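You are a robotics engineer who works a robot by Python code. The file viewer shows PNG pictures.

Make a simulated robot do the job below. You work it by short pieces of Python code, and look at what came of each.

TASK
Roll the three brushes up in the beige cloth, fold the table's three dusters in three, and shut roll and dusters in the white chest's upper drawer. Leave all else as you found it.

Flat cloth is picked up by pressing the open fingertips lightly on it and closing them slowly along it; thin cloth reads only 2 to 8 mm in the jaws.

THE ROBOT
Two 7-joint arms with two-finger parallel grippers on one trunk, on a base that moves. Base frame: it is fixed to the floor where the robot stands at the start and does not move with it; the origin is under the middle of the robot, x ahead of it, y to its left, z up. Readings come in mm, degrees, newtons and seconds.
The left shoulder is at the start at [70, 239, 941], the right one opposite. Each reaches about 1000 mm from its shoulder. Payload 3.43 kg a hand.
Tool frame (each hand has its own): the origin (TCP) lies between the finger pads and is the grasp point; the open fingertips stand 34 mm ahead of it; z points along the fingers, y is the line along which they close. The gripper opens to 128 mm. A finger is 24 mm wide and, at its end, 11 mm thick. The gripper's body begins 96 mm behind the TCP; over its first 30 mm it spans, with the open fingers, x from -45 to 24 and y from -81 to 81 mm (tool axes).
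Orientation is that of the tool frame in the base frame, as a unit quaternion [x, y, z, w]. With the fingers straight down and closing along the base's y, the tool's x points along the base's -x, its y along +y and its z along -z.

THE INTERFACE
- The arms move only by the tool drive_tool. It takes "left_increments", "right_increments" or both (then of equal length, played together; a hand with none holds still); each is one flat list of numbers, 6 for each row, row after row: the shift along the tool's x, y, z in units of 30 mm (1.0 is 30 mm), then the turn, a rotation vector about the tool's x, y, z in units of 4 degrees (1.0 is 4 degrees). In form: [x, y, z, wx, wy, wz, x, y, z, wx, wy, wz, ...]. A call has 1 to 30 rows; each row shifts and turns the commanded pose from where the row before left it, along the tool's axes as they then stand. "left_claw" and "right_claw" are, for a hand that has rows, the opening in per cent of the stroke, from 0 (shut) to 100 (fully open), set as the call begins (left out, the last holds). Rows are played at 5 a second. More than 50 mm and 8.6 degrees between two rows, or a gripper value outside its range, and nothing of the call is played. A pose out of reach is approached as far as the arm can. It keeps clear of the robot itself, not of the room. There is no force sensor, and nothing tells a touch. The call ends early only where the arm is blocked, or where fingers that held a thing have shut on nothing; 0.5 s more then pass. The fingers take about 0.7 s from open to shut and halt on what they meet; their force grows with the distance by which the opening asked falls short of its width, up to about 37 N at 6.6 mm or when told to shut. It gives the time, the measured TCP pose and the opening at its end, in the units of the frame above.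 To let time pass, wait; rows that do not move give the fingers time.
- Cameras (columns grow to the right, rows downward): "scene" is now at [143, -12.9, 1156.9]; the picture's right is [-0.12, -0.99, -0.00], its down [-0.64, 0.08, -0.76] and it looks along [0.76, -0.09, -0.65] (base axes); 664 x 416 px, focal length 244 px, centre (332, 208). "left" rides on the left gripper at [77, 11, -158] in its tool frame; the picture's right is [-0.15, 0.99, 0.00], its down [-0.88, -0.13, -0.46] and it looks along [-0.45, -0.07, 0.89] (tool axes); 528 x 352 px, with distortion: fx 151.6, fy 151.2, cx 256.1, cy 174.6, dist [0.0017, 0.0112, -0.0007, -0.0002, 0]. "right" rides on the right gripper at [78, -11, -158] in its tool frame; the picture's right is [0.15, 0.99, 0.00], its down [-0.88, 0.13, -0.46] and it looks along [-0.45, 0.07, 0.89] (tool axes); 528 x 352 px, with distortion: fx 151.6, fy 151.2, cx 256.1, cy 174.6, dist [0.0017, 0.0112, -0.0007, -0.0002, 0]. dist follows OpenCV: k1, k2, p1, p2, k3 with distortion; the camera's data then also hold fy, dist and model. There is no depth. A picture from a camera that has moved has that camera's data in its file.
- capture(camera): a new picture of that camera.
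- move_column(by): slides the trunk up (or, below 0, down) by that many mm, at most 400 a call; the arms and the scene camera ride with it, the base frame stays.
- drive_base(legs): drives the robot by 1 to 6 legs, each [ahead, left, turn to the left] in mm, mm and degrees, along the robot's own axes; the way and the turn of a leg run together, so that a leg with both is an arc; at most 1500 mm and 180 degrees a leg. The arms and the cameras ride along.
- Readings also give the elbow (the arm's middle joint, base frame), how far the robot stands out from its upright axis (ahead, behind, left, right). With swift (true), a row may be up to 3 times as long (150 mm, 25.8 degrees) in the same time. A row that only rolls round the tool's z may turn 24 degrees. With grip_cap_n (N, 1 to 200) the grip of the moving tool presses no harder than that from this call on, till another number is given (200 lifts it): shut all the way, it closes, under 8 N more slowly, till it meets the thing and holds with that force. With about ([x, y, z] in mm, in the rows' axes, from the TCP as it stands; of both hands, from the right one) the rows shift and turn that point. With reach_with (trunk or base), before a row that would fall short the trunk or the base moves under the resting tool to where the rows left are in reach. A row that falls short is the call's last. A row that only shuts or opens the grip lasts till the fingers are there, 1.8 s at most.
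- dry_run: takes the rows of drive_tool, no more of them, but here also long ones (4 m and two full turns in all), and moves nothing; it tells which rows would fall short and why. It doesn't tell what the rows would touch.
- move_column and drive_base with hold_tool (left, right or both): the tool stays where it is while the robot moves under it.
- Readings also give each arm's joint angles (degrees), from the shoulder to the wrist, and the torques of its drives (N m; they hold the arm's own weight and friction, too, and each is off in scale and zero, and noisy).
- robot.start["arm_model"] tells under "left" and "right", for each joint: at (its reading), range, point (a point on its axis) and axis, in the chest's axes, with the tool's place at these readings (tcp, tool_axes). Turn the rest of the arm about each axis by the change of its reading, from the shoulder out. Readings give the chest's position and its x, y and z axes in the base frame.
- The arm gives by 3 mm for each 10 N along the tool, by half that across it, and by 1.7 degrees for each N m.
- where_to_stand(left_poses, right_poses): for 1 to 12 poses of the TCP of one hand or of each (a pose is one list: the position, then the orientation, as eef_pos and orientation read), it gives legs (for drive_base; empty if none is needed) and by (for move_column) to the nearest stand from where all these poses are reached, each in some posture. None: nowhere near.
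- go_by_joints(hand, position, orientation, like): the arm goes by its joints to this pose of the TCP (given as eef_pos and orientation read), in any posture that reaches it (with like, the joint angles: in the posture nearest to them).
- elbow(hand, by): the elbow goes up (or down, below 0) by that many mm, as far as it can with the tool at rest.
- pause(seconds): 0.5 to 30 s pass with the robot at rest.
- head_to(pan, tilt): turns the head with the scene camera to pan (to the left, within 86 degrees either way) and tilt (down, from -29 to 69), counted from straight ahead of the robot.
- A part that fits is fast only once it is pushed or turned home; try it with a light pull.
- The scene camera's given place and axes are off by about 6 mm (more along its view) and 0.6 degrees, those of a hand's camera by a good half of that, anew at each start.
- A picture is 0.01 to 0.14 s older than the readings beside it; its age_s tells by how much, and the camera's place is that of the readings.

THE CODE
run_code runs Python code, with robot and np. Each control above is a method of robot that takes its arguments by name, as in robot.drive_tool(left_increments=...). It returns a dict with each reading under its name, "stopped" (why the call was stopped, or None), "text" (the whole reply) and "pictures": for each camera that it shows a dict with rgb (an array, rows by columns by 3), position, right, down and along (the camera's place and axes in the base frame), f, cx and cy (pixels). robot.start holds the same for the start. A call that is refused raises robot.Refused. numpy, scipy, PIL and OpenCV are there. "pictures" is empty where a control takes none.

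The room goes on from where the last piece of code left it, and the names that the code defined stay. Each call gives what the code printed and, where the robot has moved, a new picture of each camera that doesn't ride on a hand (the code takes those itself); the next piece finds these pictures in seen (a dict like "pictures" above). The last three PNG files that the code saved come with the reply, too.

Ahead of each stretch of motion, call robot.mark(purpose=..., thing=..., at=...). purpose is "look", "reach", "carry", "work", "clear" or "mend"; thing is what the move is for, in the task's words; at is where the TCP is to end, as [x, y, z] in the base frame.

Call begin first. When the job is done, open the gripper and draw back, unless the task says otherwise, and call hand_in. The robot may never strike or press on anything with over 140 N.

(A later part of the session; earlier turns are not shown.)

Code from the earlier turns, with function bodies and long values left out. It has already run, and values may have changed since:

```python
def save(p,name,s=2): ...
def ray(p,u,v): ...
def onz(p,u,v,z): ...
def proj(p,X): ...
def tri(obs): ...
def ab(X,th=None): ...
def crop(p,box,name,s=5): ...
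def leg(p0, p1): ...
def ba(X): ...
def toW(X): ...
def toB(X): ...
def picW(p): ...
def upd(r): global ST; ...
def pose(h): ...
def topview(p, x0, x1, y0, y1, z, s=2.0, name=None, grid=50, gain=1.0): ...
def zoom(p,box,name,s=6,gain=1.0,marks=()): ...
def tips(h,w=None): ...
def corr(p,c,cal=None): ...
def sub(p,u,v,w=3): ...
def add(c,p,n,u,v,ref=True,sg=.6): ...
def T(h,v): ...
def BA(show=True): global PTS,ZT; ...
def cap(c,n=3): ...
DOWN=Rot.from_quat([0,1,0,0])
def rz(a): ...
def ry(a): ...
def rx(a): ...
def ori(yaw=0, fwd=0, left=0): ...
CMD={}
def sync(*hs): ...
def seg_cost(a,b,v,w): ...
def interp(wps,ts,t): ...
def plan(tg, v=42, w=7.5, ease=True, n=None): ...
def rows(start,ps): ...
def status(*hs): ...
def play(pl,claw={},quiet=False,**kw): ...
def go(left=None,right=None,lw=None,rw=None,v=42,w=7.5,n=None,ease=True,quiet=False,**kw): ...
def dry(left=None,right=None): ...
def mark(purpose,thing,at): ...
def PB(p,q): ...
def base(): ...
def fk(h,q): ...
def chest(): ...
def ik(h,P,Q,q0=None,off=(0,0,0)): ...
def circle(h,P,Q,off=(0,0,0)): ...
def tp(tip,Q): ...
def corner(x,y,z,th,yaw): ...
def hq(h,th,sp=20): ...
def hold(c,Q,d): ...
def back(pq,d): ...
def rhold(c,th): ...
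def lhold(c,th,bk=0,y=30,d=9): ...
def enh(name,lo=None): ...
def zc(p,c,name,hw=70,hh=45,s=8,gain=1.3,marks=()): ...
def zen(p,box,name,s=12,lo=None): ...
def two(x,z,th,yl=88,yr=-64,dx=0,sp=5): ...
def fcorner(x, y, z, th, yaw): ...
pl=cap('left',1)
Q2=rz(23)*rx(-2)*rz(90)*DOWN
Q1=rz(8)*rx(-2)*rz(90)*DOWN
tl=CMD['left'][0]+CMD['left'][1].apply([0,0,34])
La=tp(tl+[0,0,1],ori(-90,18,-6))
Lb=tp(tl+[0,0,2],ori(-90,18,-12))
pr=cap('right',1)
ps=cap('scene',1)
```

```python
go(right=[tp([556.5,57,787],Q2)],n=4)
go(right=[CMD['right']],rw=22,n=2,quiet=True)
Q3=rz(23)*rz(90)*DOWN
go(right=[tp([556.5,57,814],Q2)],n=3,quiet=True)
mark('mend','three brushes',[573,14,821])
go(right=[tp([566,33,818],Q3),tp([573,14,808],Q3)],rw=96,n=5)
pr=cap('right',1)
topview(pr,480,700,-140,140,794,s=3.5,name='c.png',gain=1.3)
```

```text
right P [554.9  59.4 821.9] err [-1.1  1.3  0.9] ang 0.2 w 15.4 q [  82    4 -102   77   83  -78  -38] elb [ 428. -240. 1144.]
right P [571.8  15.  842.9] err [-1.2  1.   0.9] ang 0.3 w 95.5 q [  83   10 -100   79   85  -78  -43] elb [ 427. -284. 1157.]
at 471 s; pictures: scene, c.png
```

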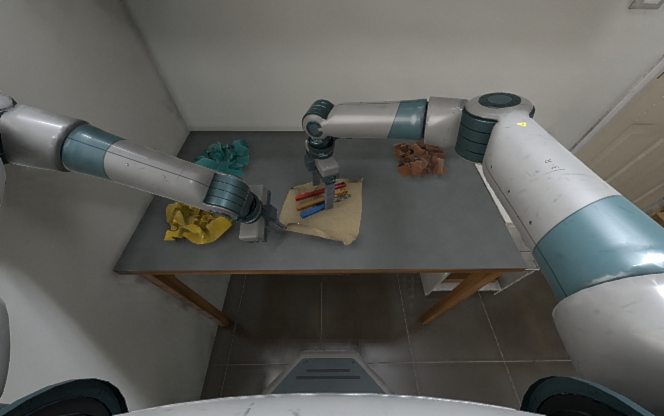

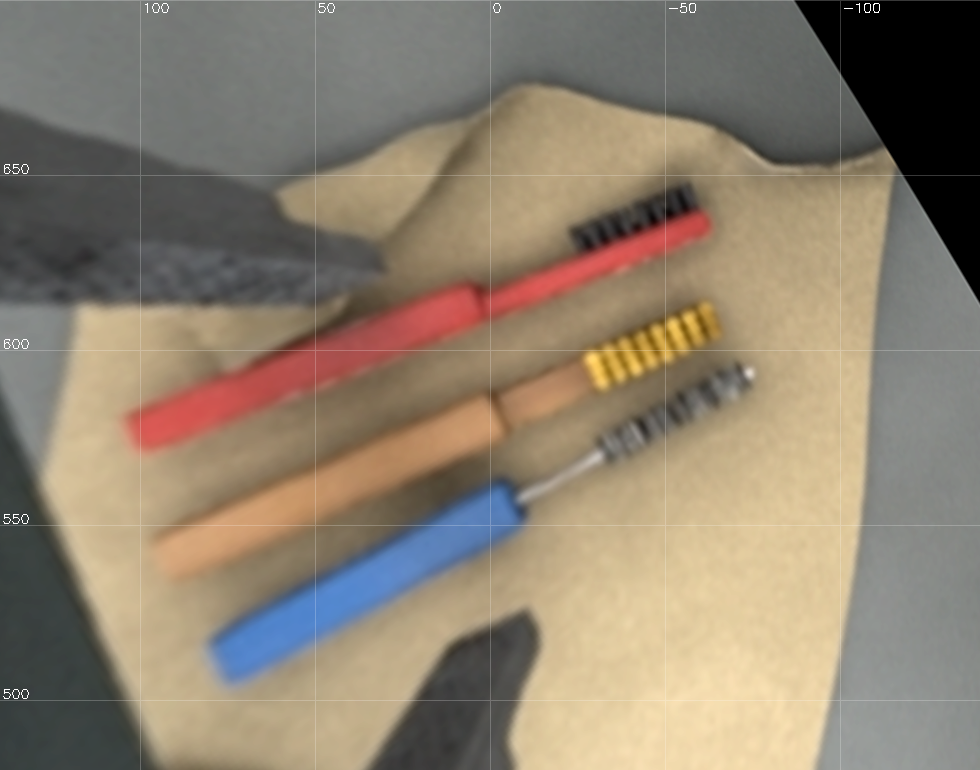

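```python
go(right=[tp([574,14,787],Q3)],rw=92,n=4)
for w_ in (78,64,52):
    go(right=[CMD['right']],rw=w_,n=1,quiet=True,grip_cap_n=6)
pr=cap('right',1)
topview(pr,480,700,-140,140,794,s=3.5,name='c.png',gain=1.3)
status('right')
```

```text
right P [572.9  14.3 822.2] err [-1.1  0.3  1.2] ang 0.2 w 92.5 q [  81    9 -101   78   84  -76  -43] elb [ 426. -282. 1143.]
right P [573.2  14.6 821.7] err [-0.8  0.6  0.7] ang 0.2 w 52.6 q [  81    9 -101   78   84  -76  -43] elb [ 426. -282. 1143.]
at 475 s; pictures: scene, c.png
```

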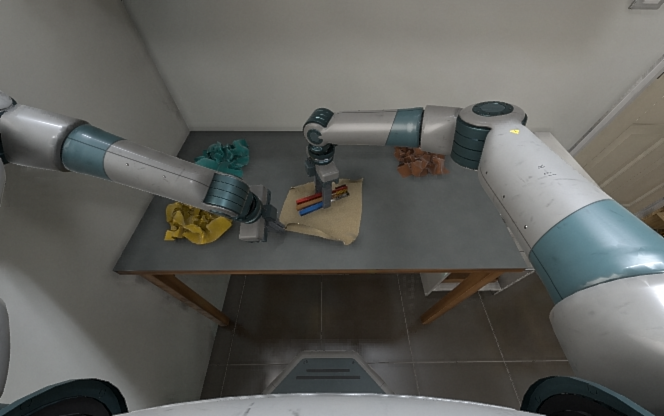

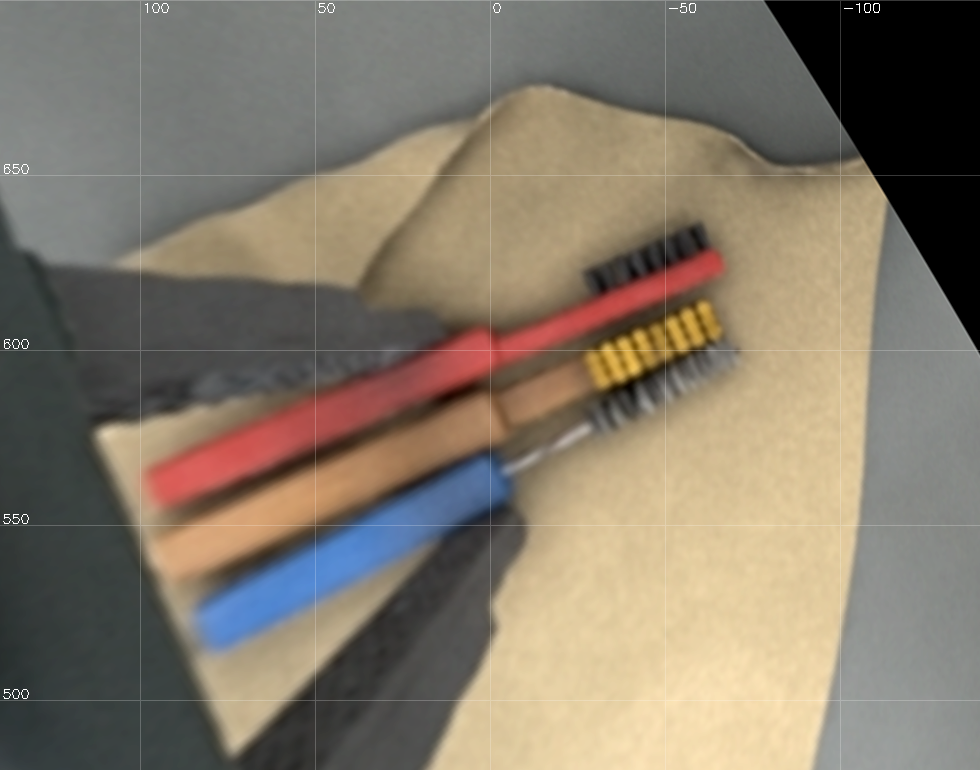

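```python
go(right=[CMD['right']],rw=41,n=2,grip_cap_n=6)
mark('mend','three brushes',[528,20,821])
Q4=ori(84.5,0,0)
go(right=[tp([528.5,20,787.5],Q4)],n=10)
pr=cap('right',1);ps=cap('scene',2)
topview(pr,400,700,-140,160,794,s=3,name='c.png',gain=1.3)
topview(ps,380,720,-150,190,785,s=3,name='a.png',gain=1.5)
```

```text
right P [572.9  14.5 821.6] err [-1.1  0.5  0.6] ang 0.0 w 44.5 q [  81    9 -101   78   84  -76  -43] elb [ 425. -282. 1143.]
right P [527.9  20.8 822.2] err [-0.6  0.8  0.7] ang 0.1 w 44.5 q [  81   11 -101   88   81  -77   -6] elb [ 424. -293. 1139.]
at 479 s; pictures: scene, c.png, a.png
```

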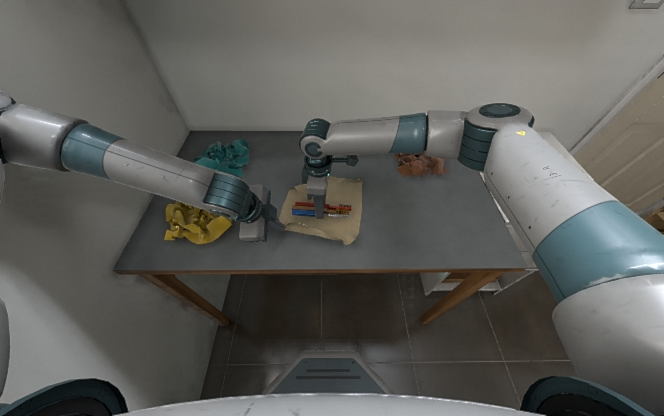

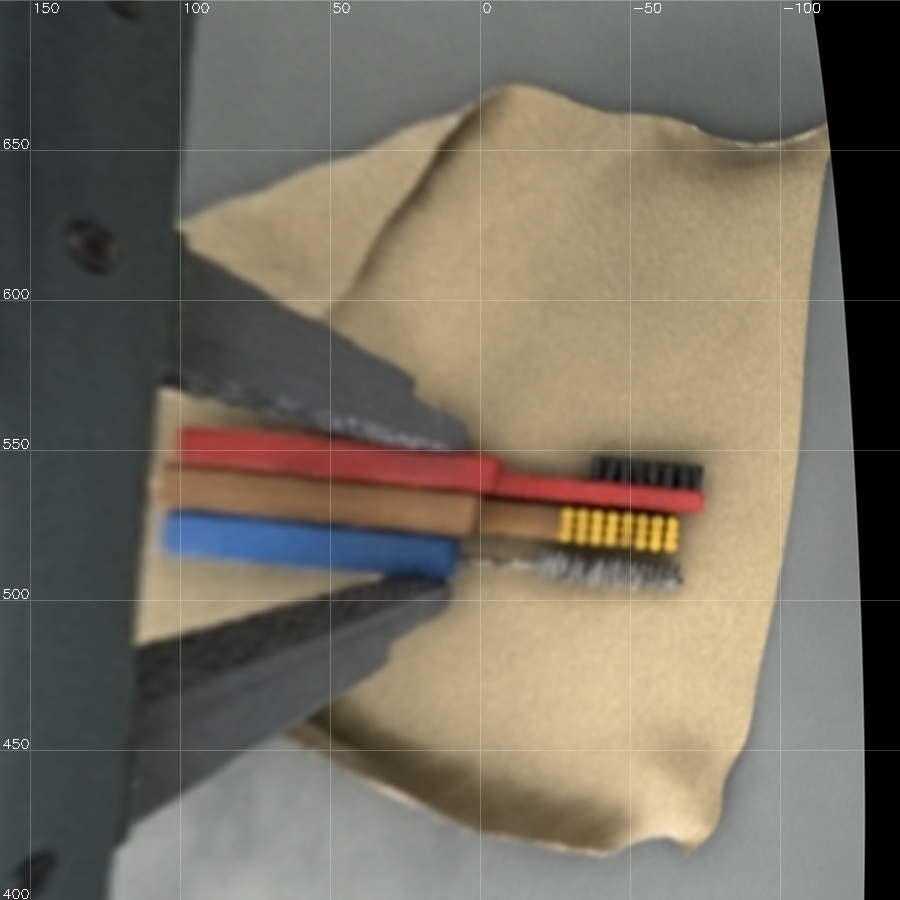

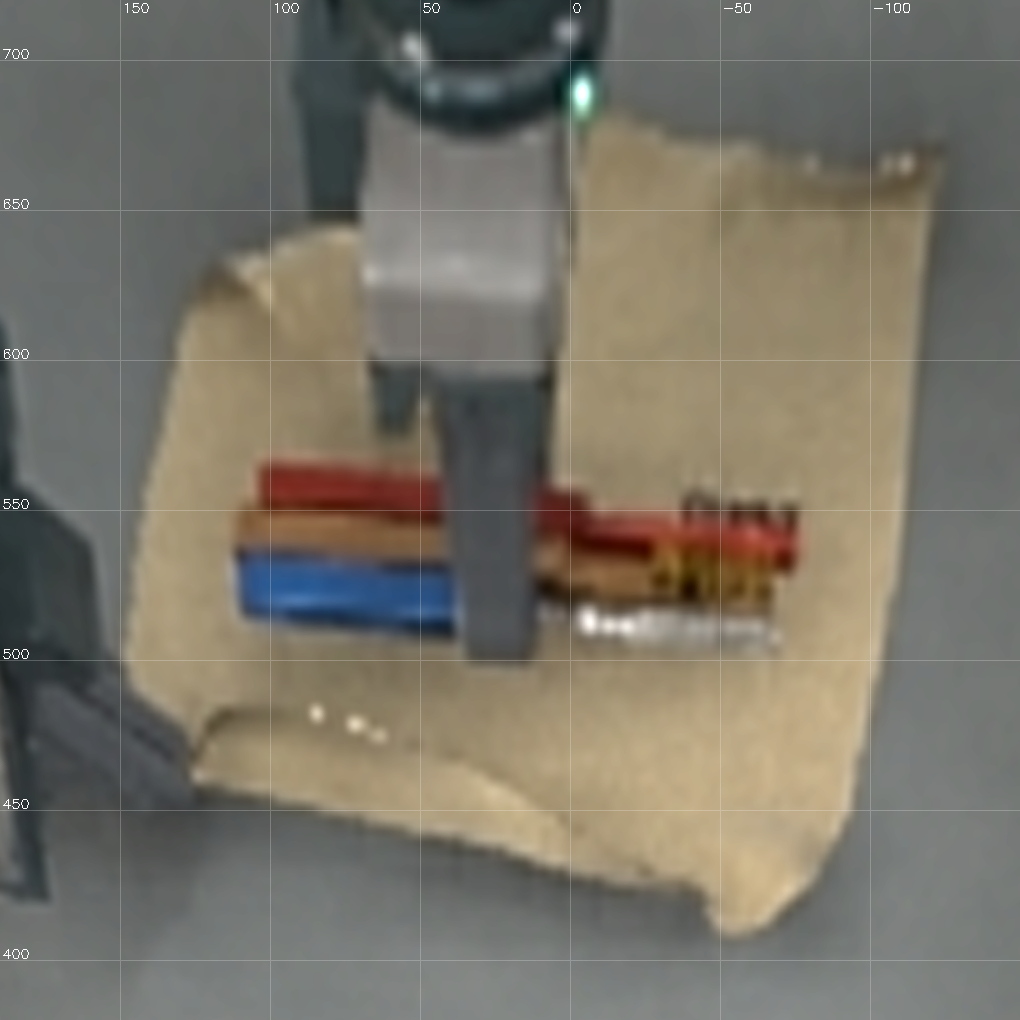

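```python
go(right=[CMD['right']],rw=52,n=1,quiet=True)
mark('reach','beige cloth, near right corner',[425,-68,822])
go(right=[tp([528.5,20,812],Q4),tp([490,-20,830],ori(85,4,0)),tp([432,-66,822],ori(84,10,0))],v=35)
pr=cap('right',2);ps=cap('scene',2);pl=cap('left',1)
zc(pr,[425,-65,790],'a.png',hw=75,hh=55,s=7)
zc(ps,[430,-50,790],'b.png',hw=45,hh=28,s=12,gain=1.6)
zc(pl,[450,100,790],'c.png',hw=75,hh=55,s=7)
```

```text
right P [425.1 -65.2 856.9] err [-1.   0.8  1.4] ang 0.2 w 51.4 q [  84   25 -104  123   66  -81   17] elb [ 401. -395. 1163.]
at 481 s; pictures: scene, a.png, b.png, c.png
```

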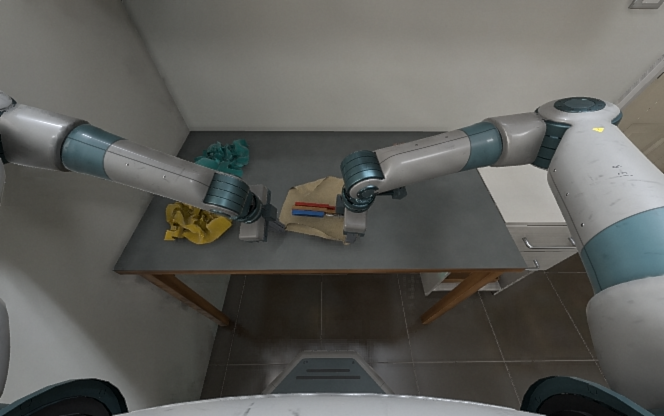

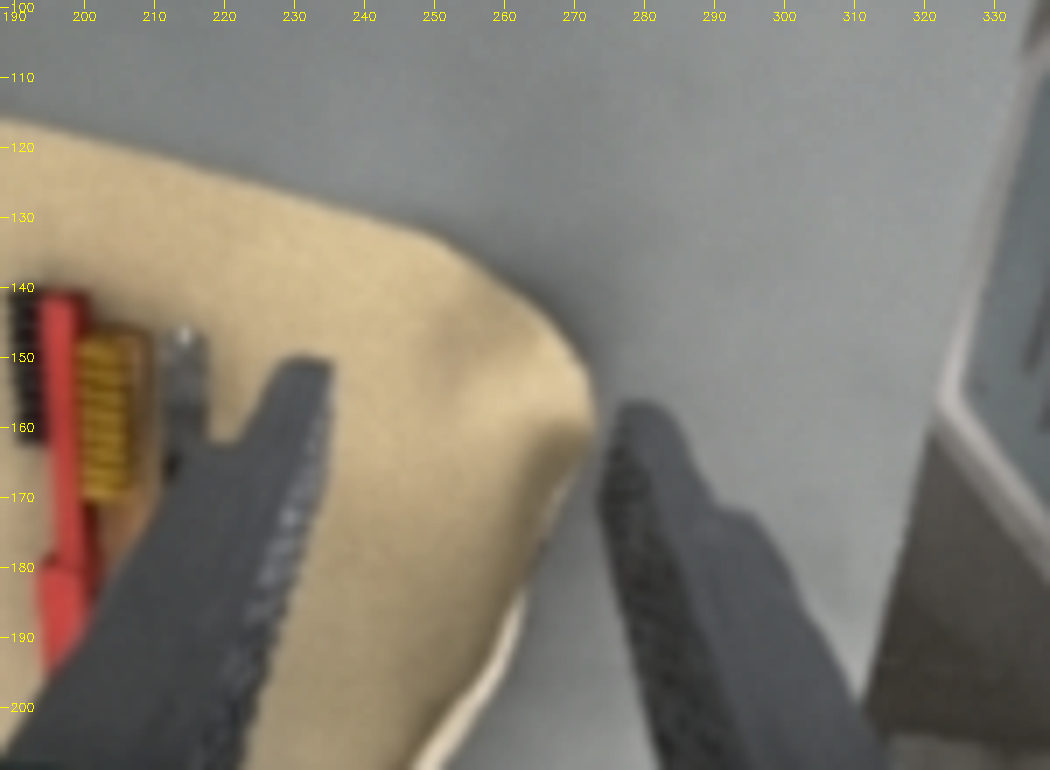

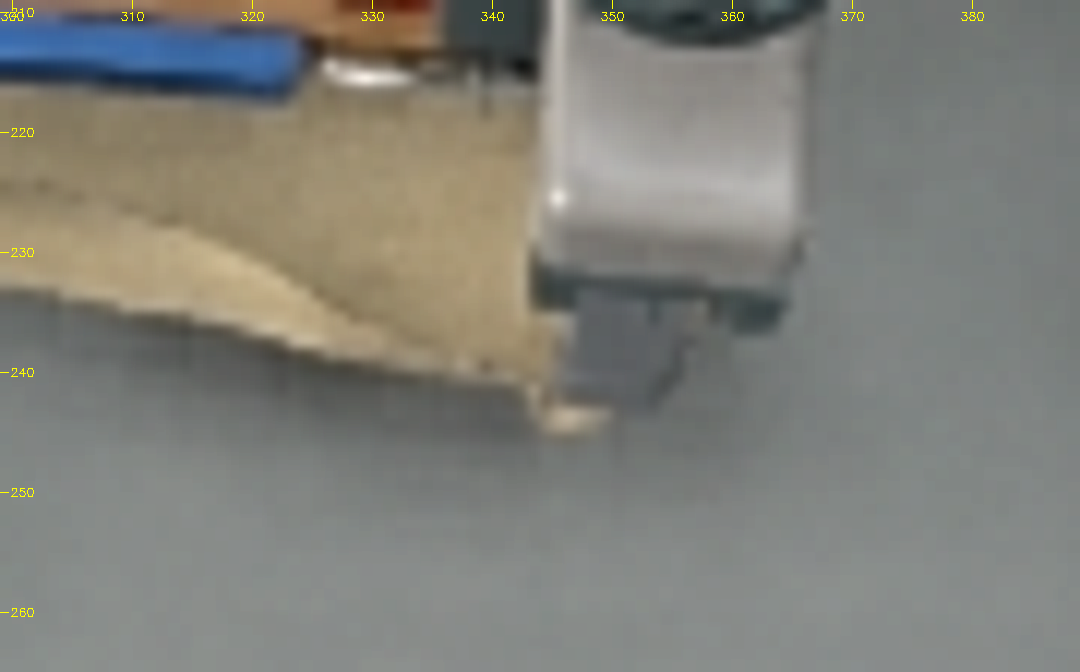

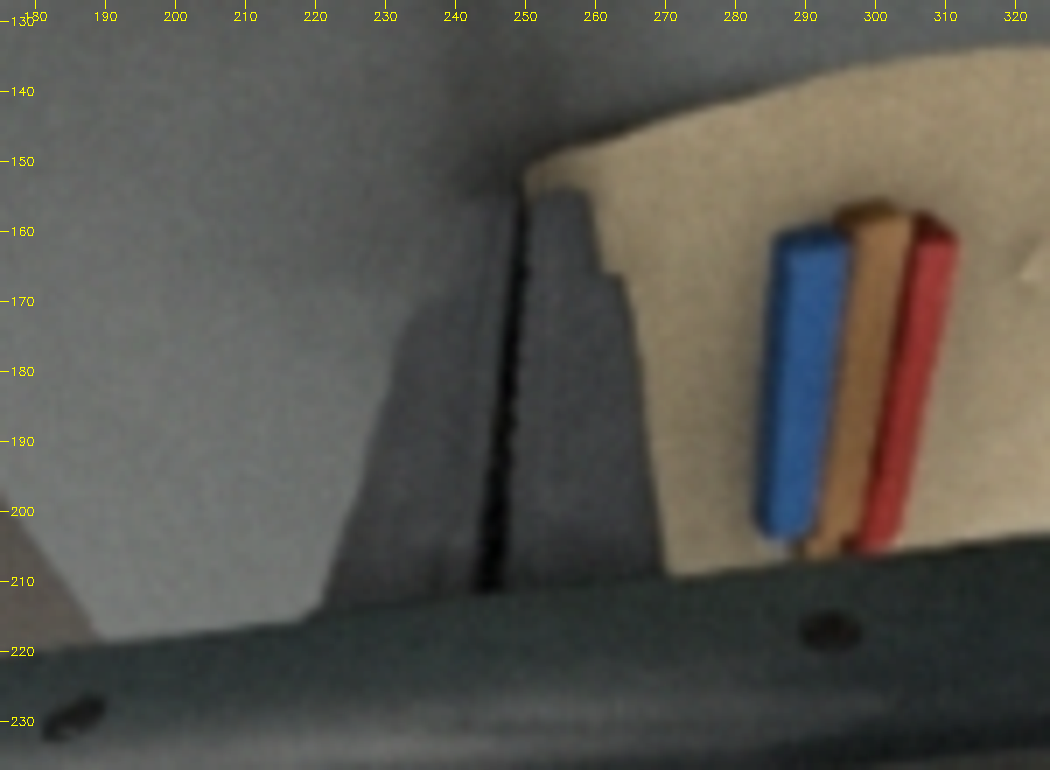

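```python
topview(pr,380,520,-130,30,786,s=6,name='a.png',gain=1.15,grid=20)
topview(ps,380,720,-150,190,785,s=3,name='b.png',gain=1.5)
print(pr['position'])
```

```text
[ 401.7 -141.5 1006.6]
at 481 s; pictures: a.png, b.png
```

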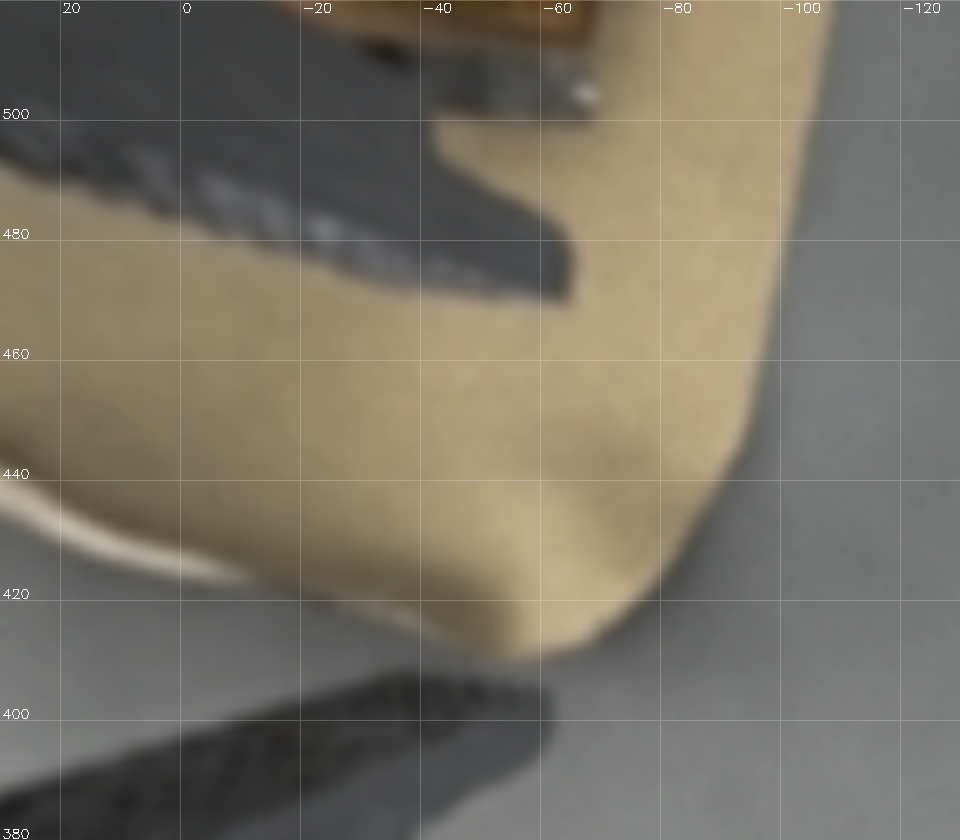

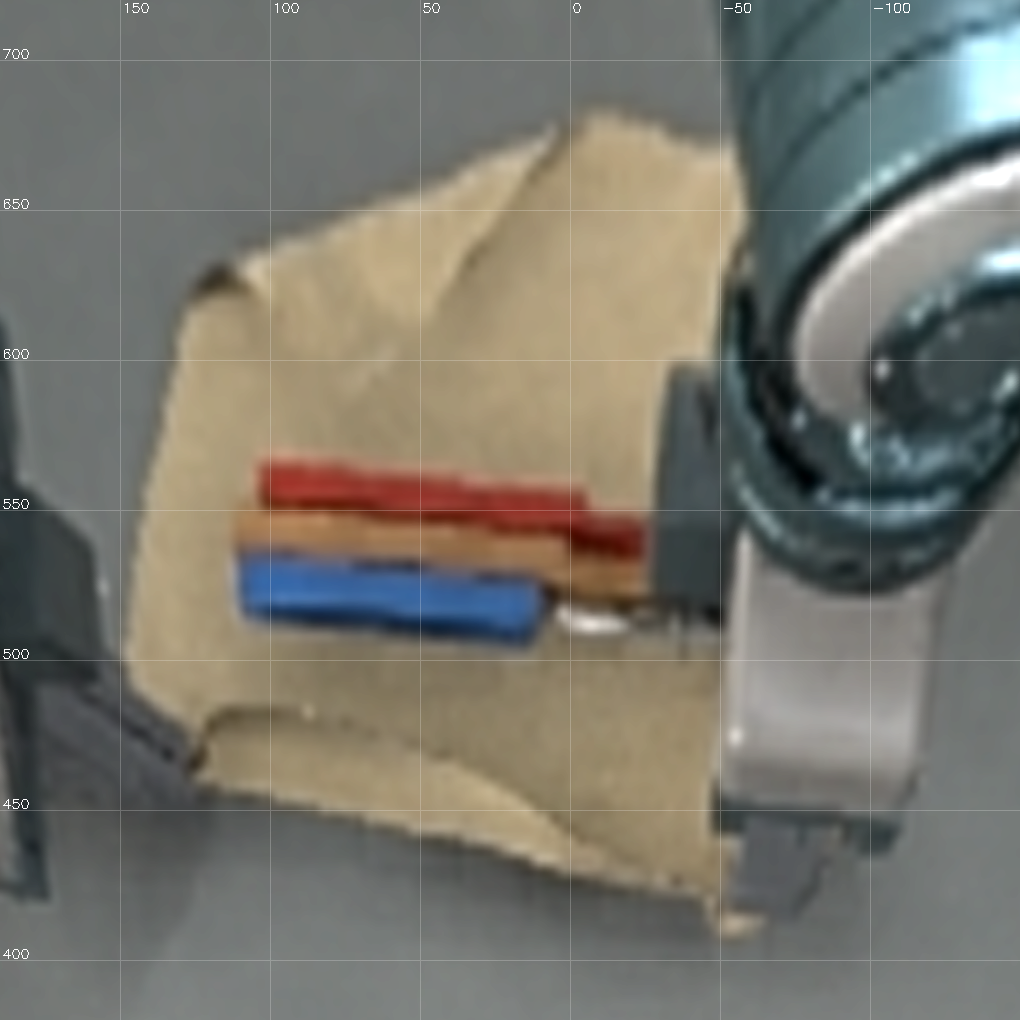

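```python
Qp=ori(84,6,0)
go(right=[tp([424,-63,800],Qp),tp([423,-63,783.8],Qp)],rw=44,v=25)
go(right=[CMD['right']],rw=24,n=1,quiet=True,grip_cap_n=15)
go(right=[tp([425,-63,783.8],Qp)],rw=0,n=3,grip_cap_n=25)
pr=cap('right',2)
zc(pr,[430,-63,790],'a.png',hw=75,hh=55,s=7)
```

```text
right P [418.7 -62.7 818.9] err [-0.7  0.3  1.3] ang 0.2 w 44.5 q [  81   24 -106  119   67  -78   15] elb [ 400. -390. 1141.]
right P [419.7 -62.2 819. ] err [-1.7  0.8  1.4] ang 0.3 w 2.2 q [  81   24 -106  118   67  -78   14] elb [ 400. -389. 1141.]
at 489 s; pictures: scene, a.png
```

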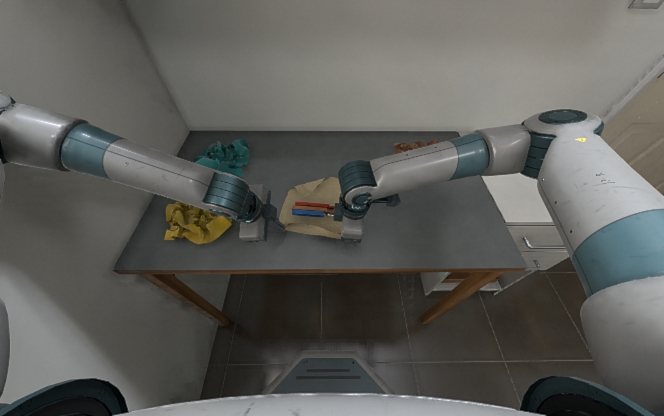

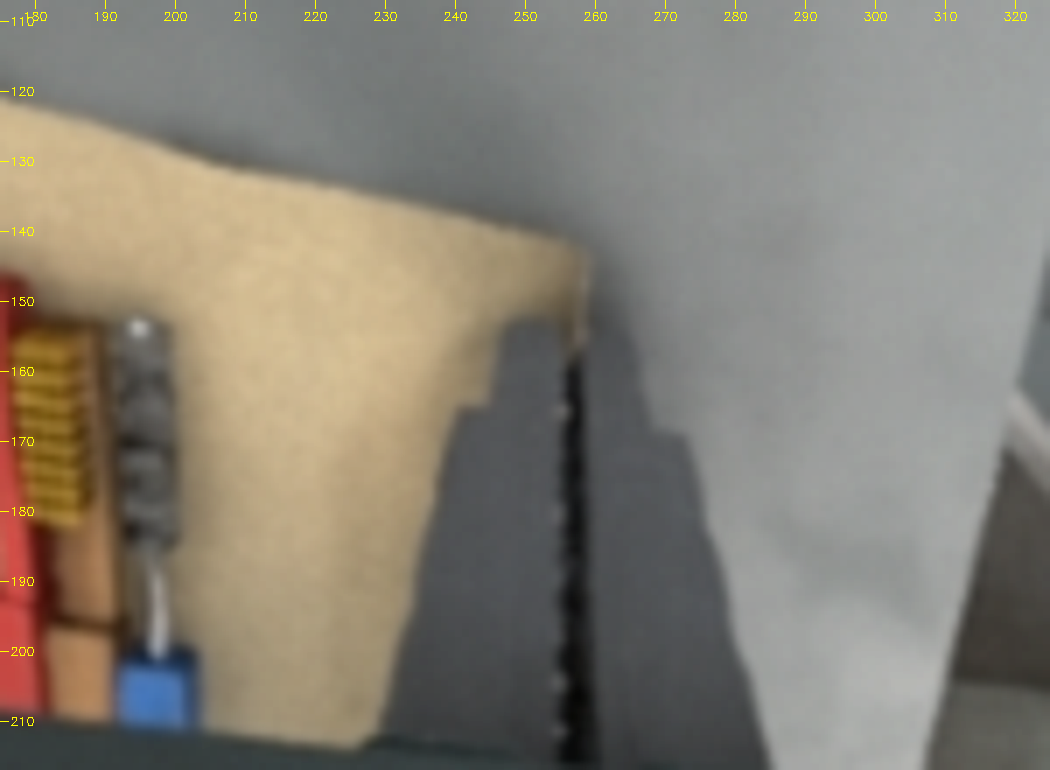

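```python
mark('work','roll brushes in beige cloth',[575,22,830])
Ls=[tp([470,135,822],ori(-91,12,-8)),tp([500,133,841],ori(-93,2,-3)),tp([535,129,837],ori(-95,-10,0)),tp([564,126,816],ori(-96,-20,0))]
Rs=[tp([438,-64,822],ori(84,4,0)),tp([475,-69,849],ori(84,-2,0)),tp([517,-74,845],ori(84,-10,0)),tp([551,-79,820],ori(84,-20,0))]
go(left=Ls,right=Rs,v=22,w=5)
pr=cap('right',1);ps=cap('scene',2);pl=cap('left',1)
zc(pr,[530,-60,800],'a.png',hw=85,hh=60,s=6)
zc(ps,[540,20,790],'b.png',hw=60,hh=38,s=9,gain=1.6)
zc(pl,[540,110,800],'c.png',hw=85,hh=60,s=6)
```

```text
left P [574.9 125.4 848.3] err [-0.8 -0.6  0.4] ang 0.4 w 1.8 q [  91   18 -117   70  116  -79  -51] elb [ 423.  340. 1208.]
right P [561.6 -78.7 852.6] err [-1.   0.3  0.7] ang 0.4 w 2.2 q [ 82  16 -97  70 101 -89 -31] elb [ 419. -330. 1150.]
at 493 s; pictures: scene, a.png, b.png, c.png
```

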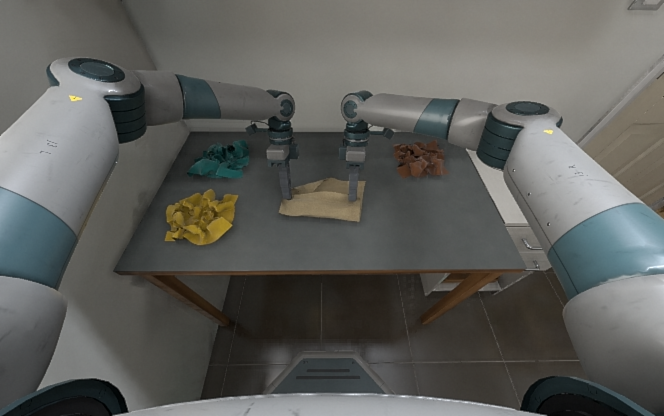

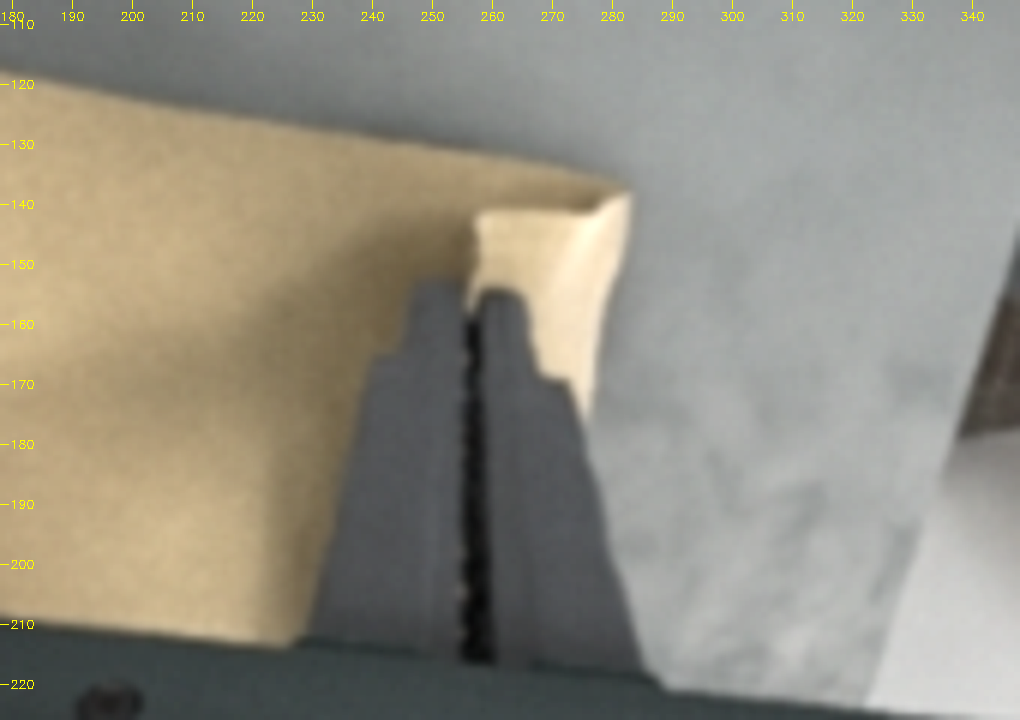

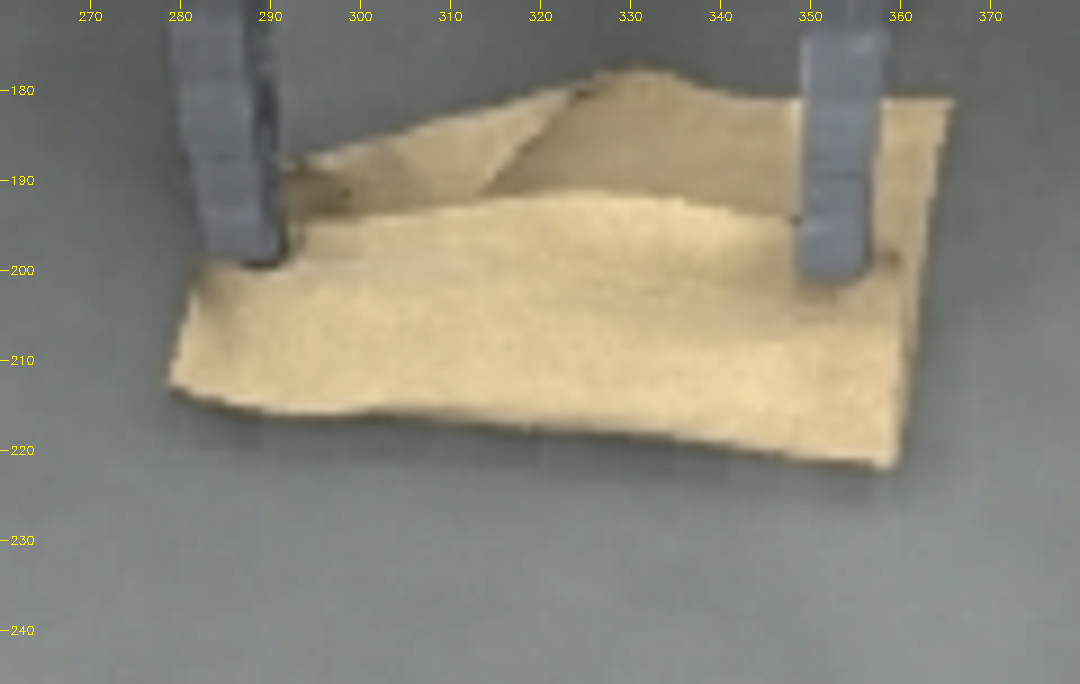

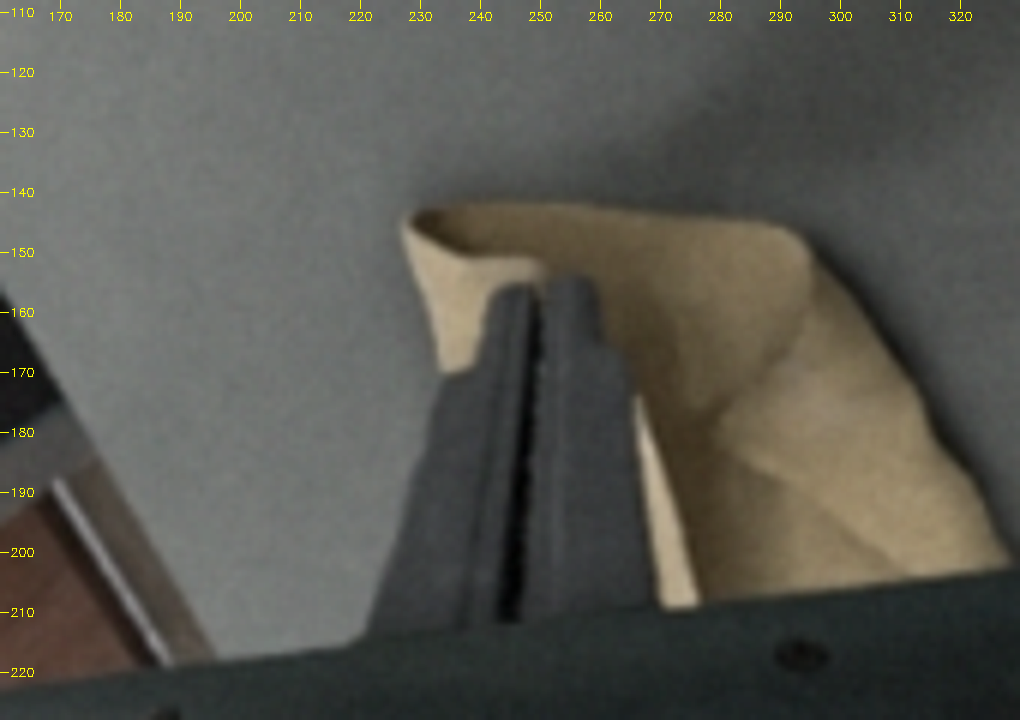

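```python
topview(ps,440,720,-150,190,795,s=3,name='a.png',gain=1.4)
print('L fold',onz(pl,227.5,145,790),'R fold',onz(pr,283,139,790))
print('edge mid',[onz(ps,325,191,z).round(0) for z in (795,805,815)])
print('dogear corner',[onz(pl,279,180,z).round(0) for z in (784,790)])
```

```text
L fold [516.5 149.1 790. ] R fold [495.2 -98.1 790. ]
edge mid [array([608.,   7., 795.]), array([599.,   7., 805.]), array([590.,   7., 815.])]
dogear corner [array([586.,  76., 784.]), array([588.,  80., 790.])]
at 493 s; pictures: a.png
```

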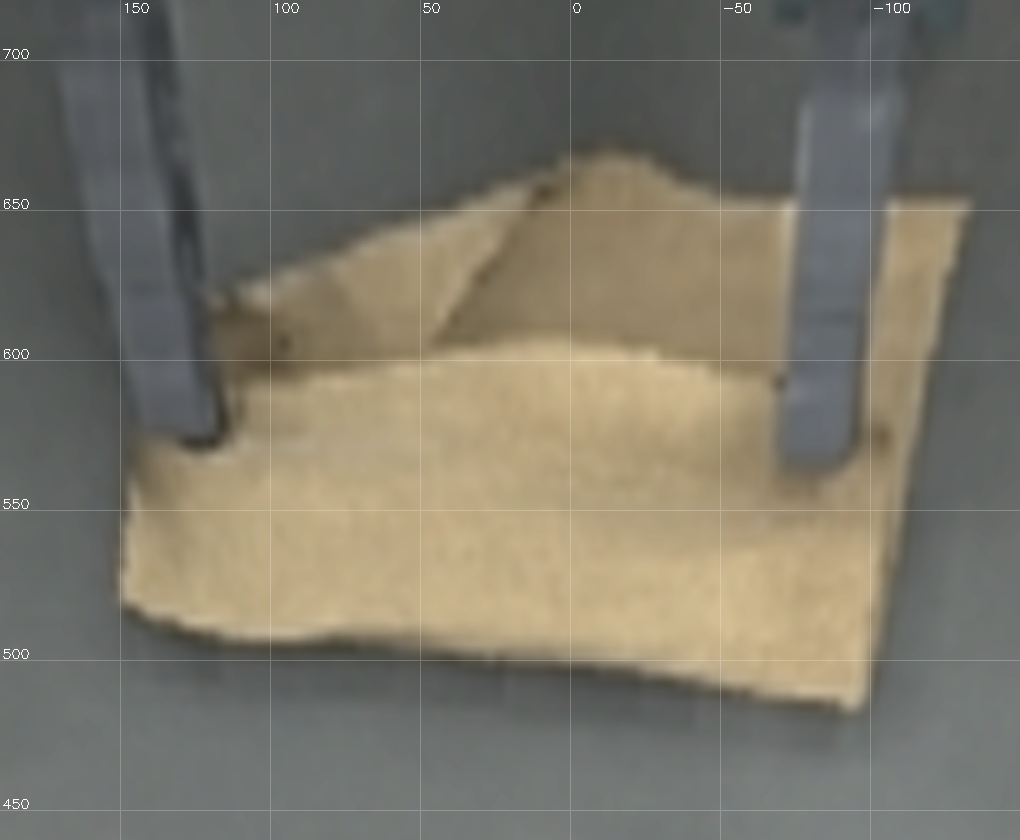

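```python
QLb=ori(-96,-25,0);QRb=ori(84,-25,0)
go(left=[tp([570,125,803],QLb),tp([571,125,793],QLb)],right=[tp([557,-80,807],QRb),tp([560,-80,797],QRb)],v=12,w=4)
pr=cap('right',1);ps=cap('scene',2);pl=cap('left',1)
zc(pr,[540,-60,800],'a.png',hw=85,hh=60,s=6)
topview(ps,440,720,-150,190,790,s=3,name='b.png',gain=1.4)
zc(pl,[560,110,800],'c.png',hw=85,hh=60,s=6)
```

```text
left P [585.2 125.5 823.9] err [-0.2  0.5  0.1] ang 0.4 w 1.8 q [  86   14 -116   57  118  -85  -58] elb [ 428.  310. 1175.]
right P [574.3 -80.  828.3] err [-0.1  0.   0.5] ang 0.4 w 2.2 q [ 79  11 -97  57 104 -93 -39] elb [ 420. -297. 1129.]
at 494 s; pictures: scene, a.png, b.png, c.png
```

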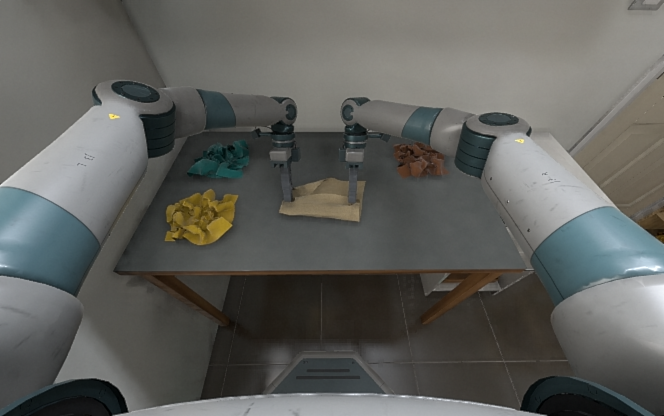

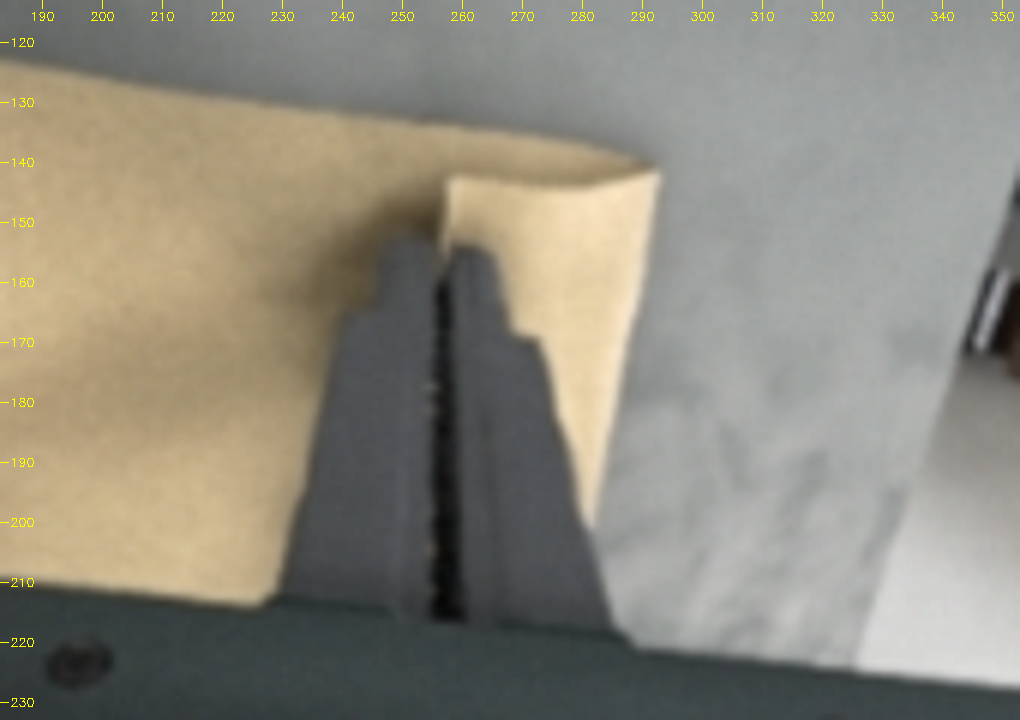

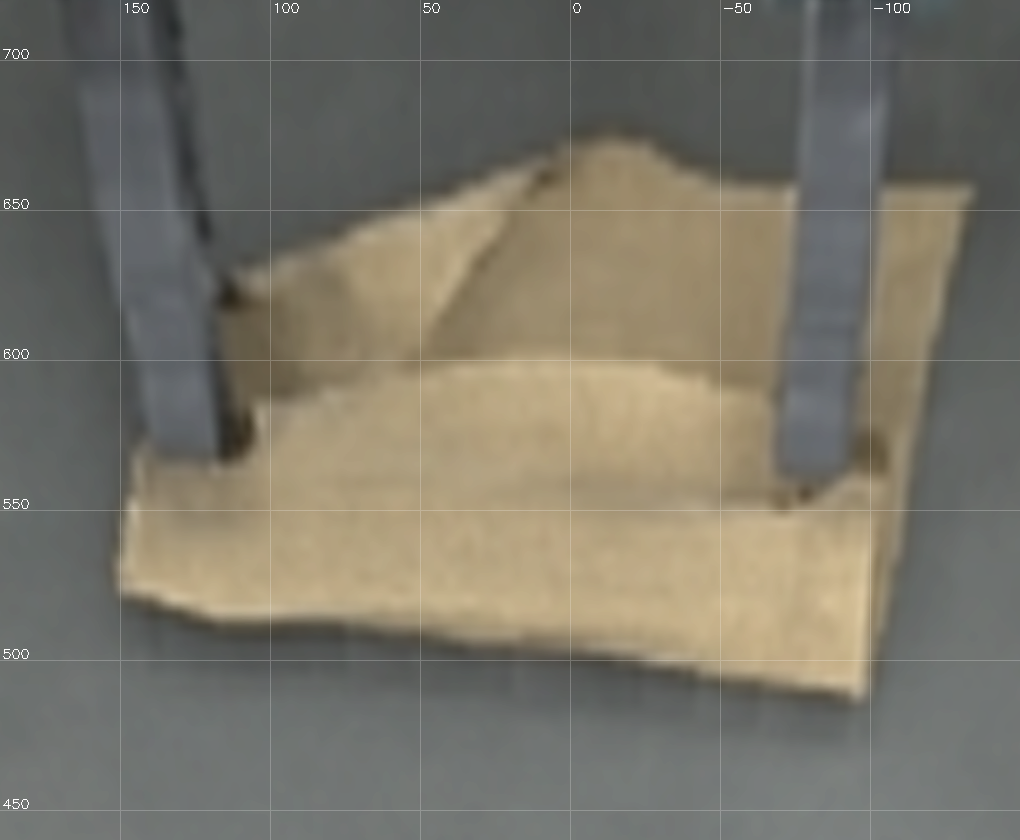

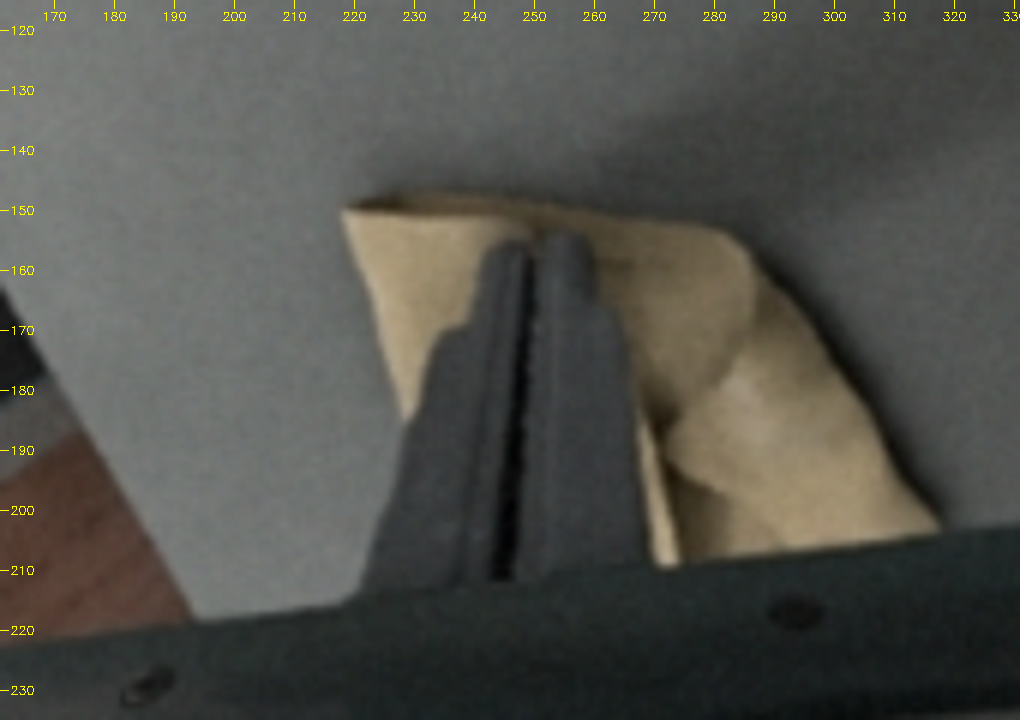

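```python
go(left=[CMD['left']],right=[CMD['right']],lw=20,rw=20,n=1,quiet=True)
go(left=[tp([584,124,793],QLb),tp([598,122,802],QLb),tp([606,118,822],QLb)],right=[tp([575,-81,794],QRb),tp([590,-83,797],QRb),tp([606,-88,815],QRb)],v=14,quiet=True)
mark('reach','beige cloth, far corners',[625,-20,822])
go(left=[tp([612,85,828],ori(-75,-8,0))],right=[tp([648,-112,822],ori(88,-4,0))],lw=42,rw=46,v=25,w=6)
pr=cap('right',2);ps=cap('scene',2);pl=cap('left',2)
topview(pr,470,720,-170,40,784,s=4,name='a.png',gain=1.2,grid=25)
topview(ps,440,720,-150,190,786,s=3,name='b.png',gain=1.4)
topview(pl,480,720,-40,180,786,s=4,name='c.png',gain=1.4,grid=25)
```

```text
left P [616.3  85.  862.2] err [-0.5 -0.   0.5] ang 0.3 w 41.9 q [  94   14 -119   70  111  -70  -25] elb [ 429.  310. 1234.]
right P [ 649.9 -111.9  856.4] err [-0.5  0.1  0.5] ang 0.3 w 46.2 q [ 84  17 -99  66  92 -80 -40] elb [ 419. -339. 1167.]
at 500 s; pictures: scene, a.png, b.png, c.png
```

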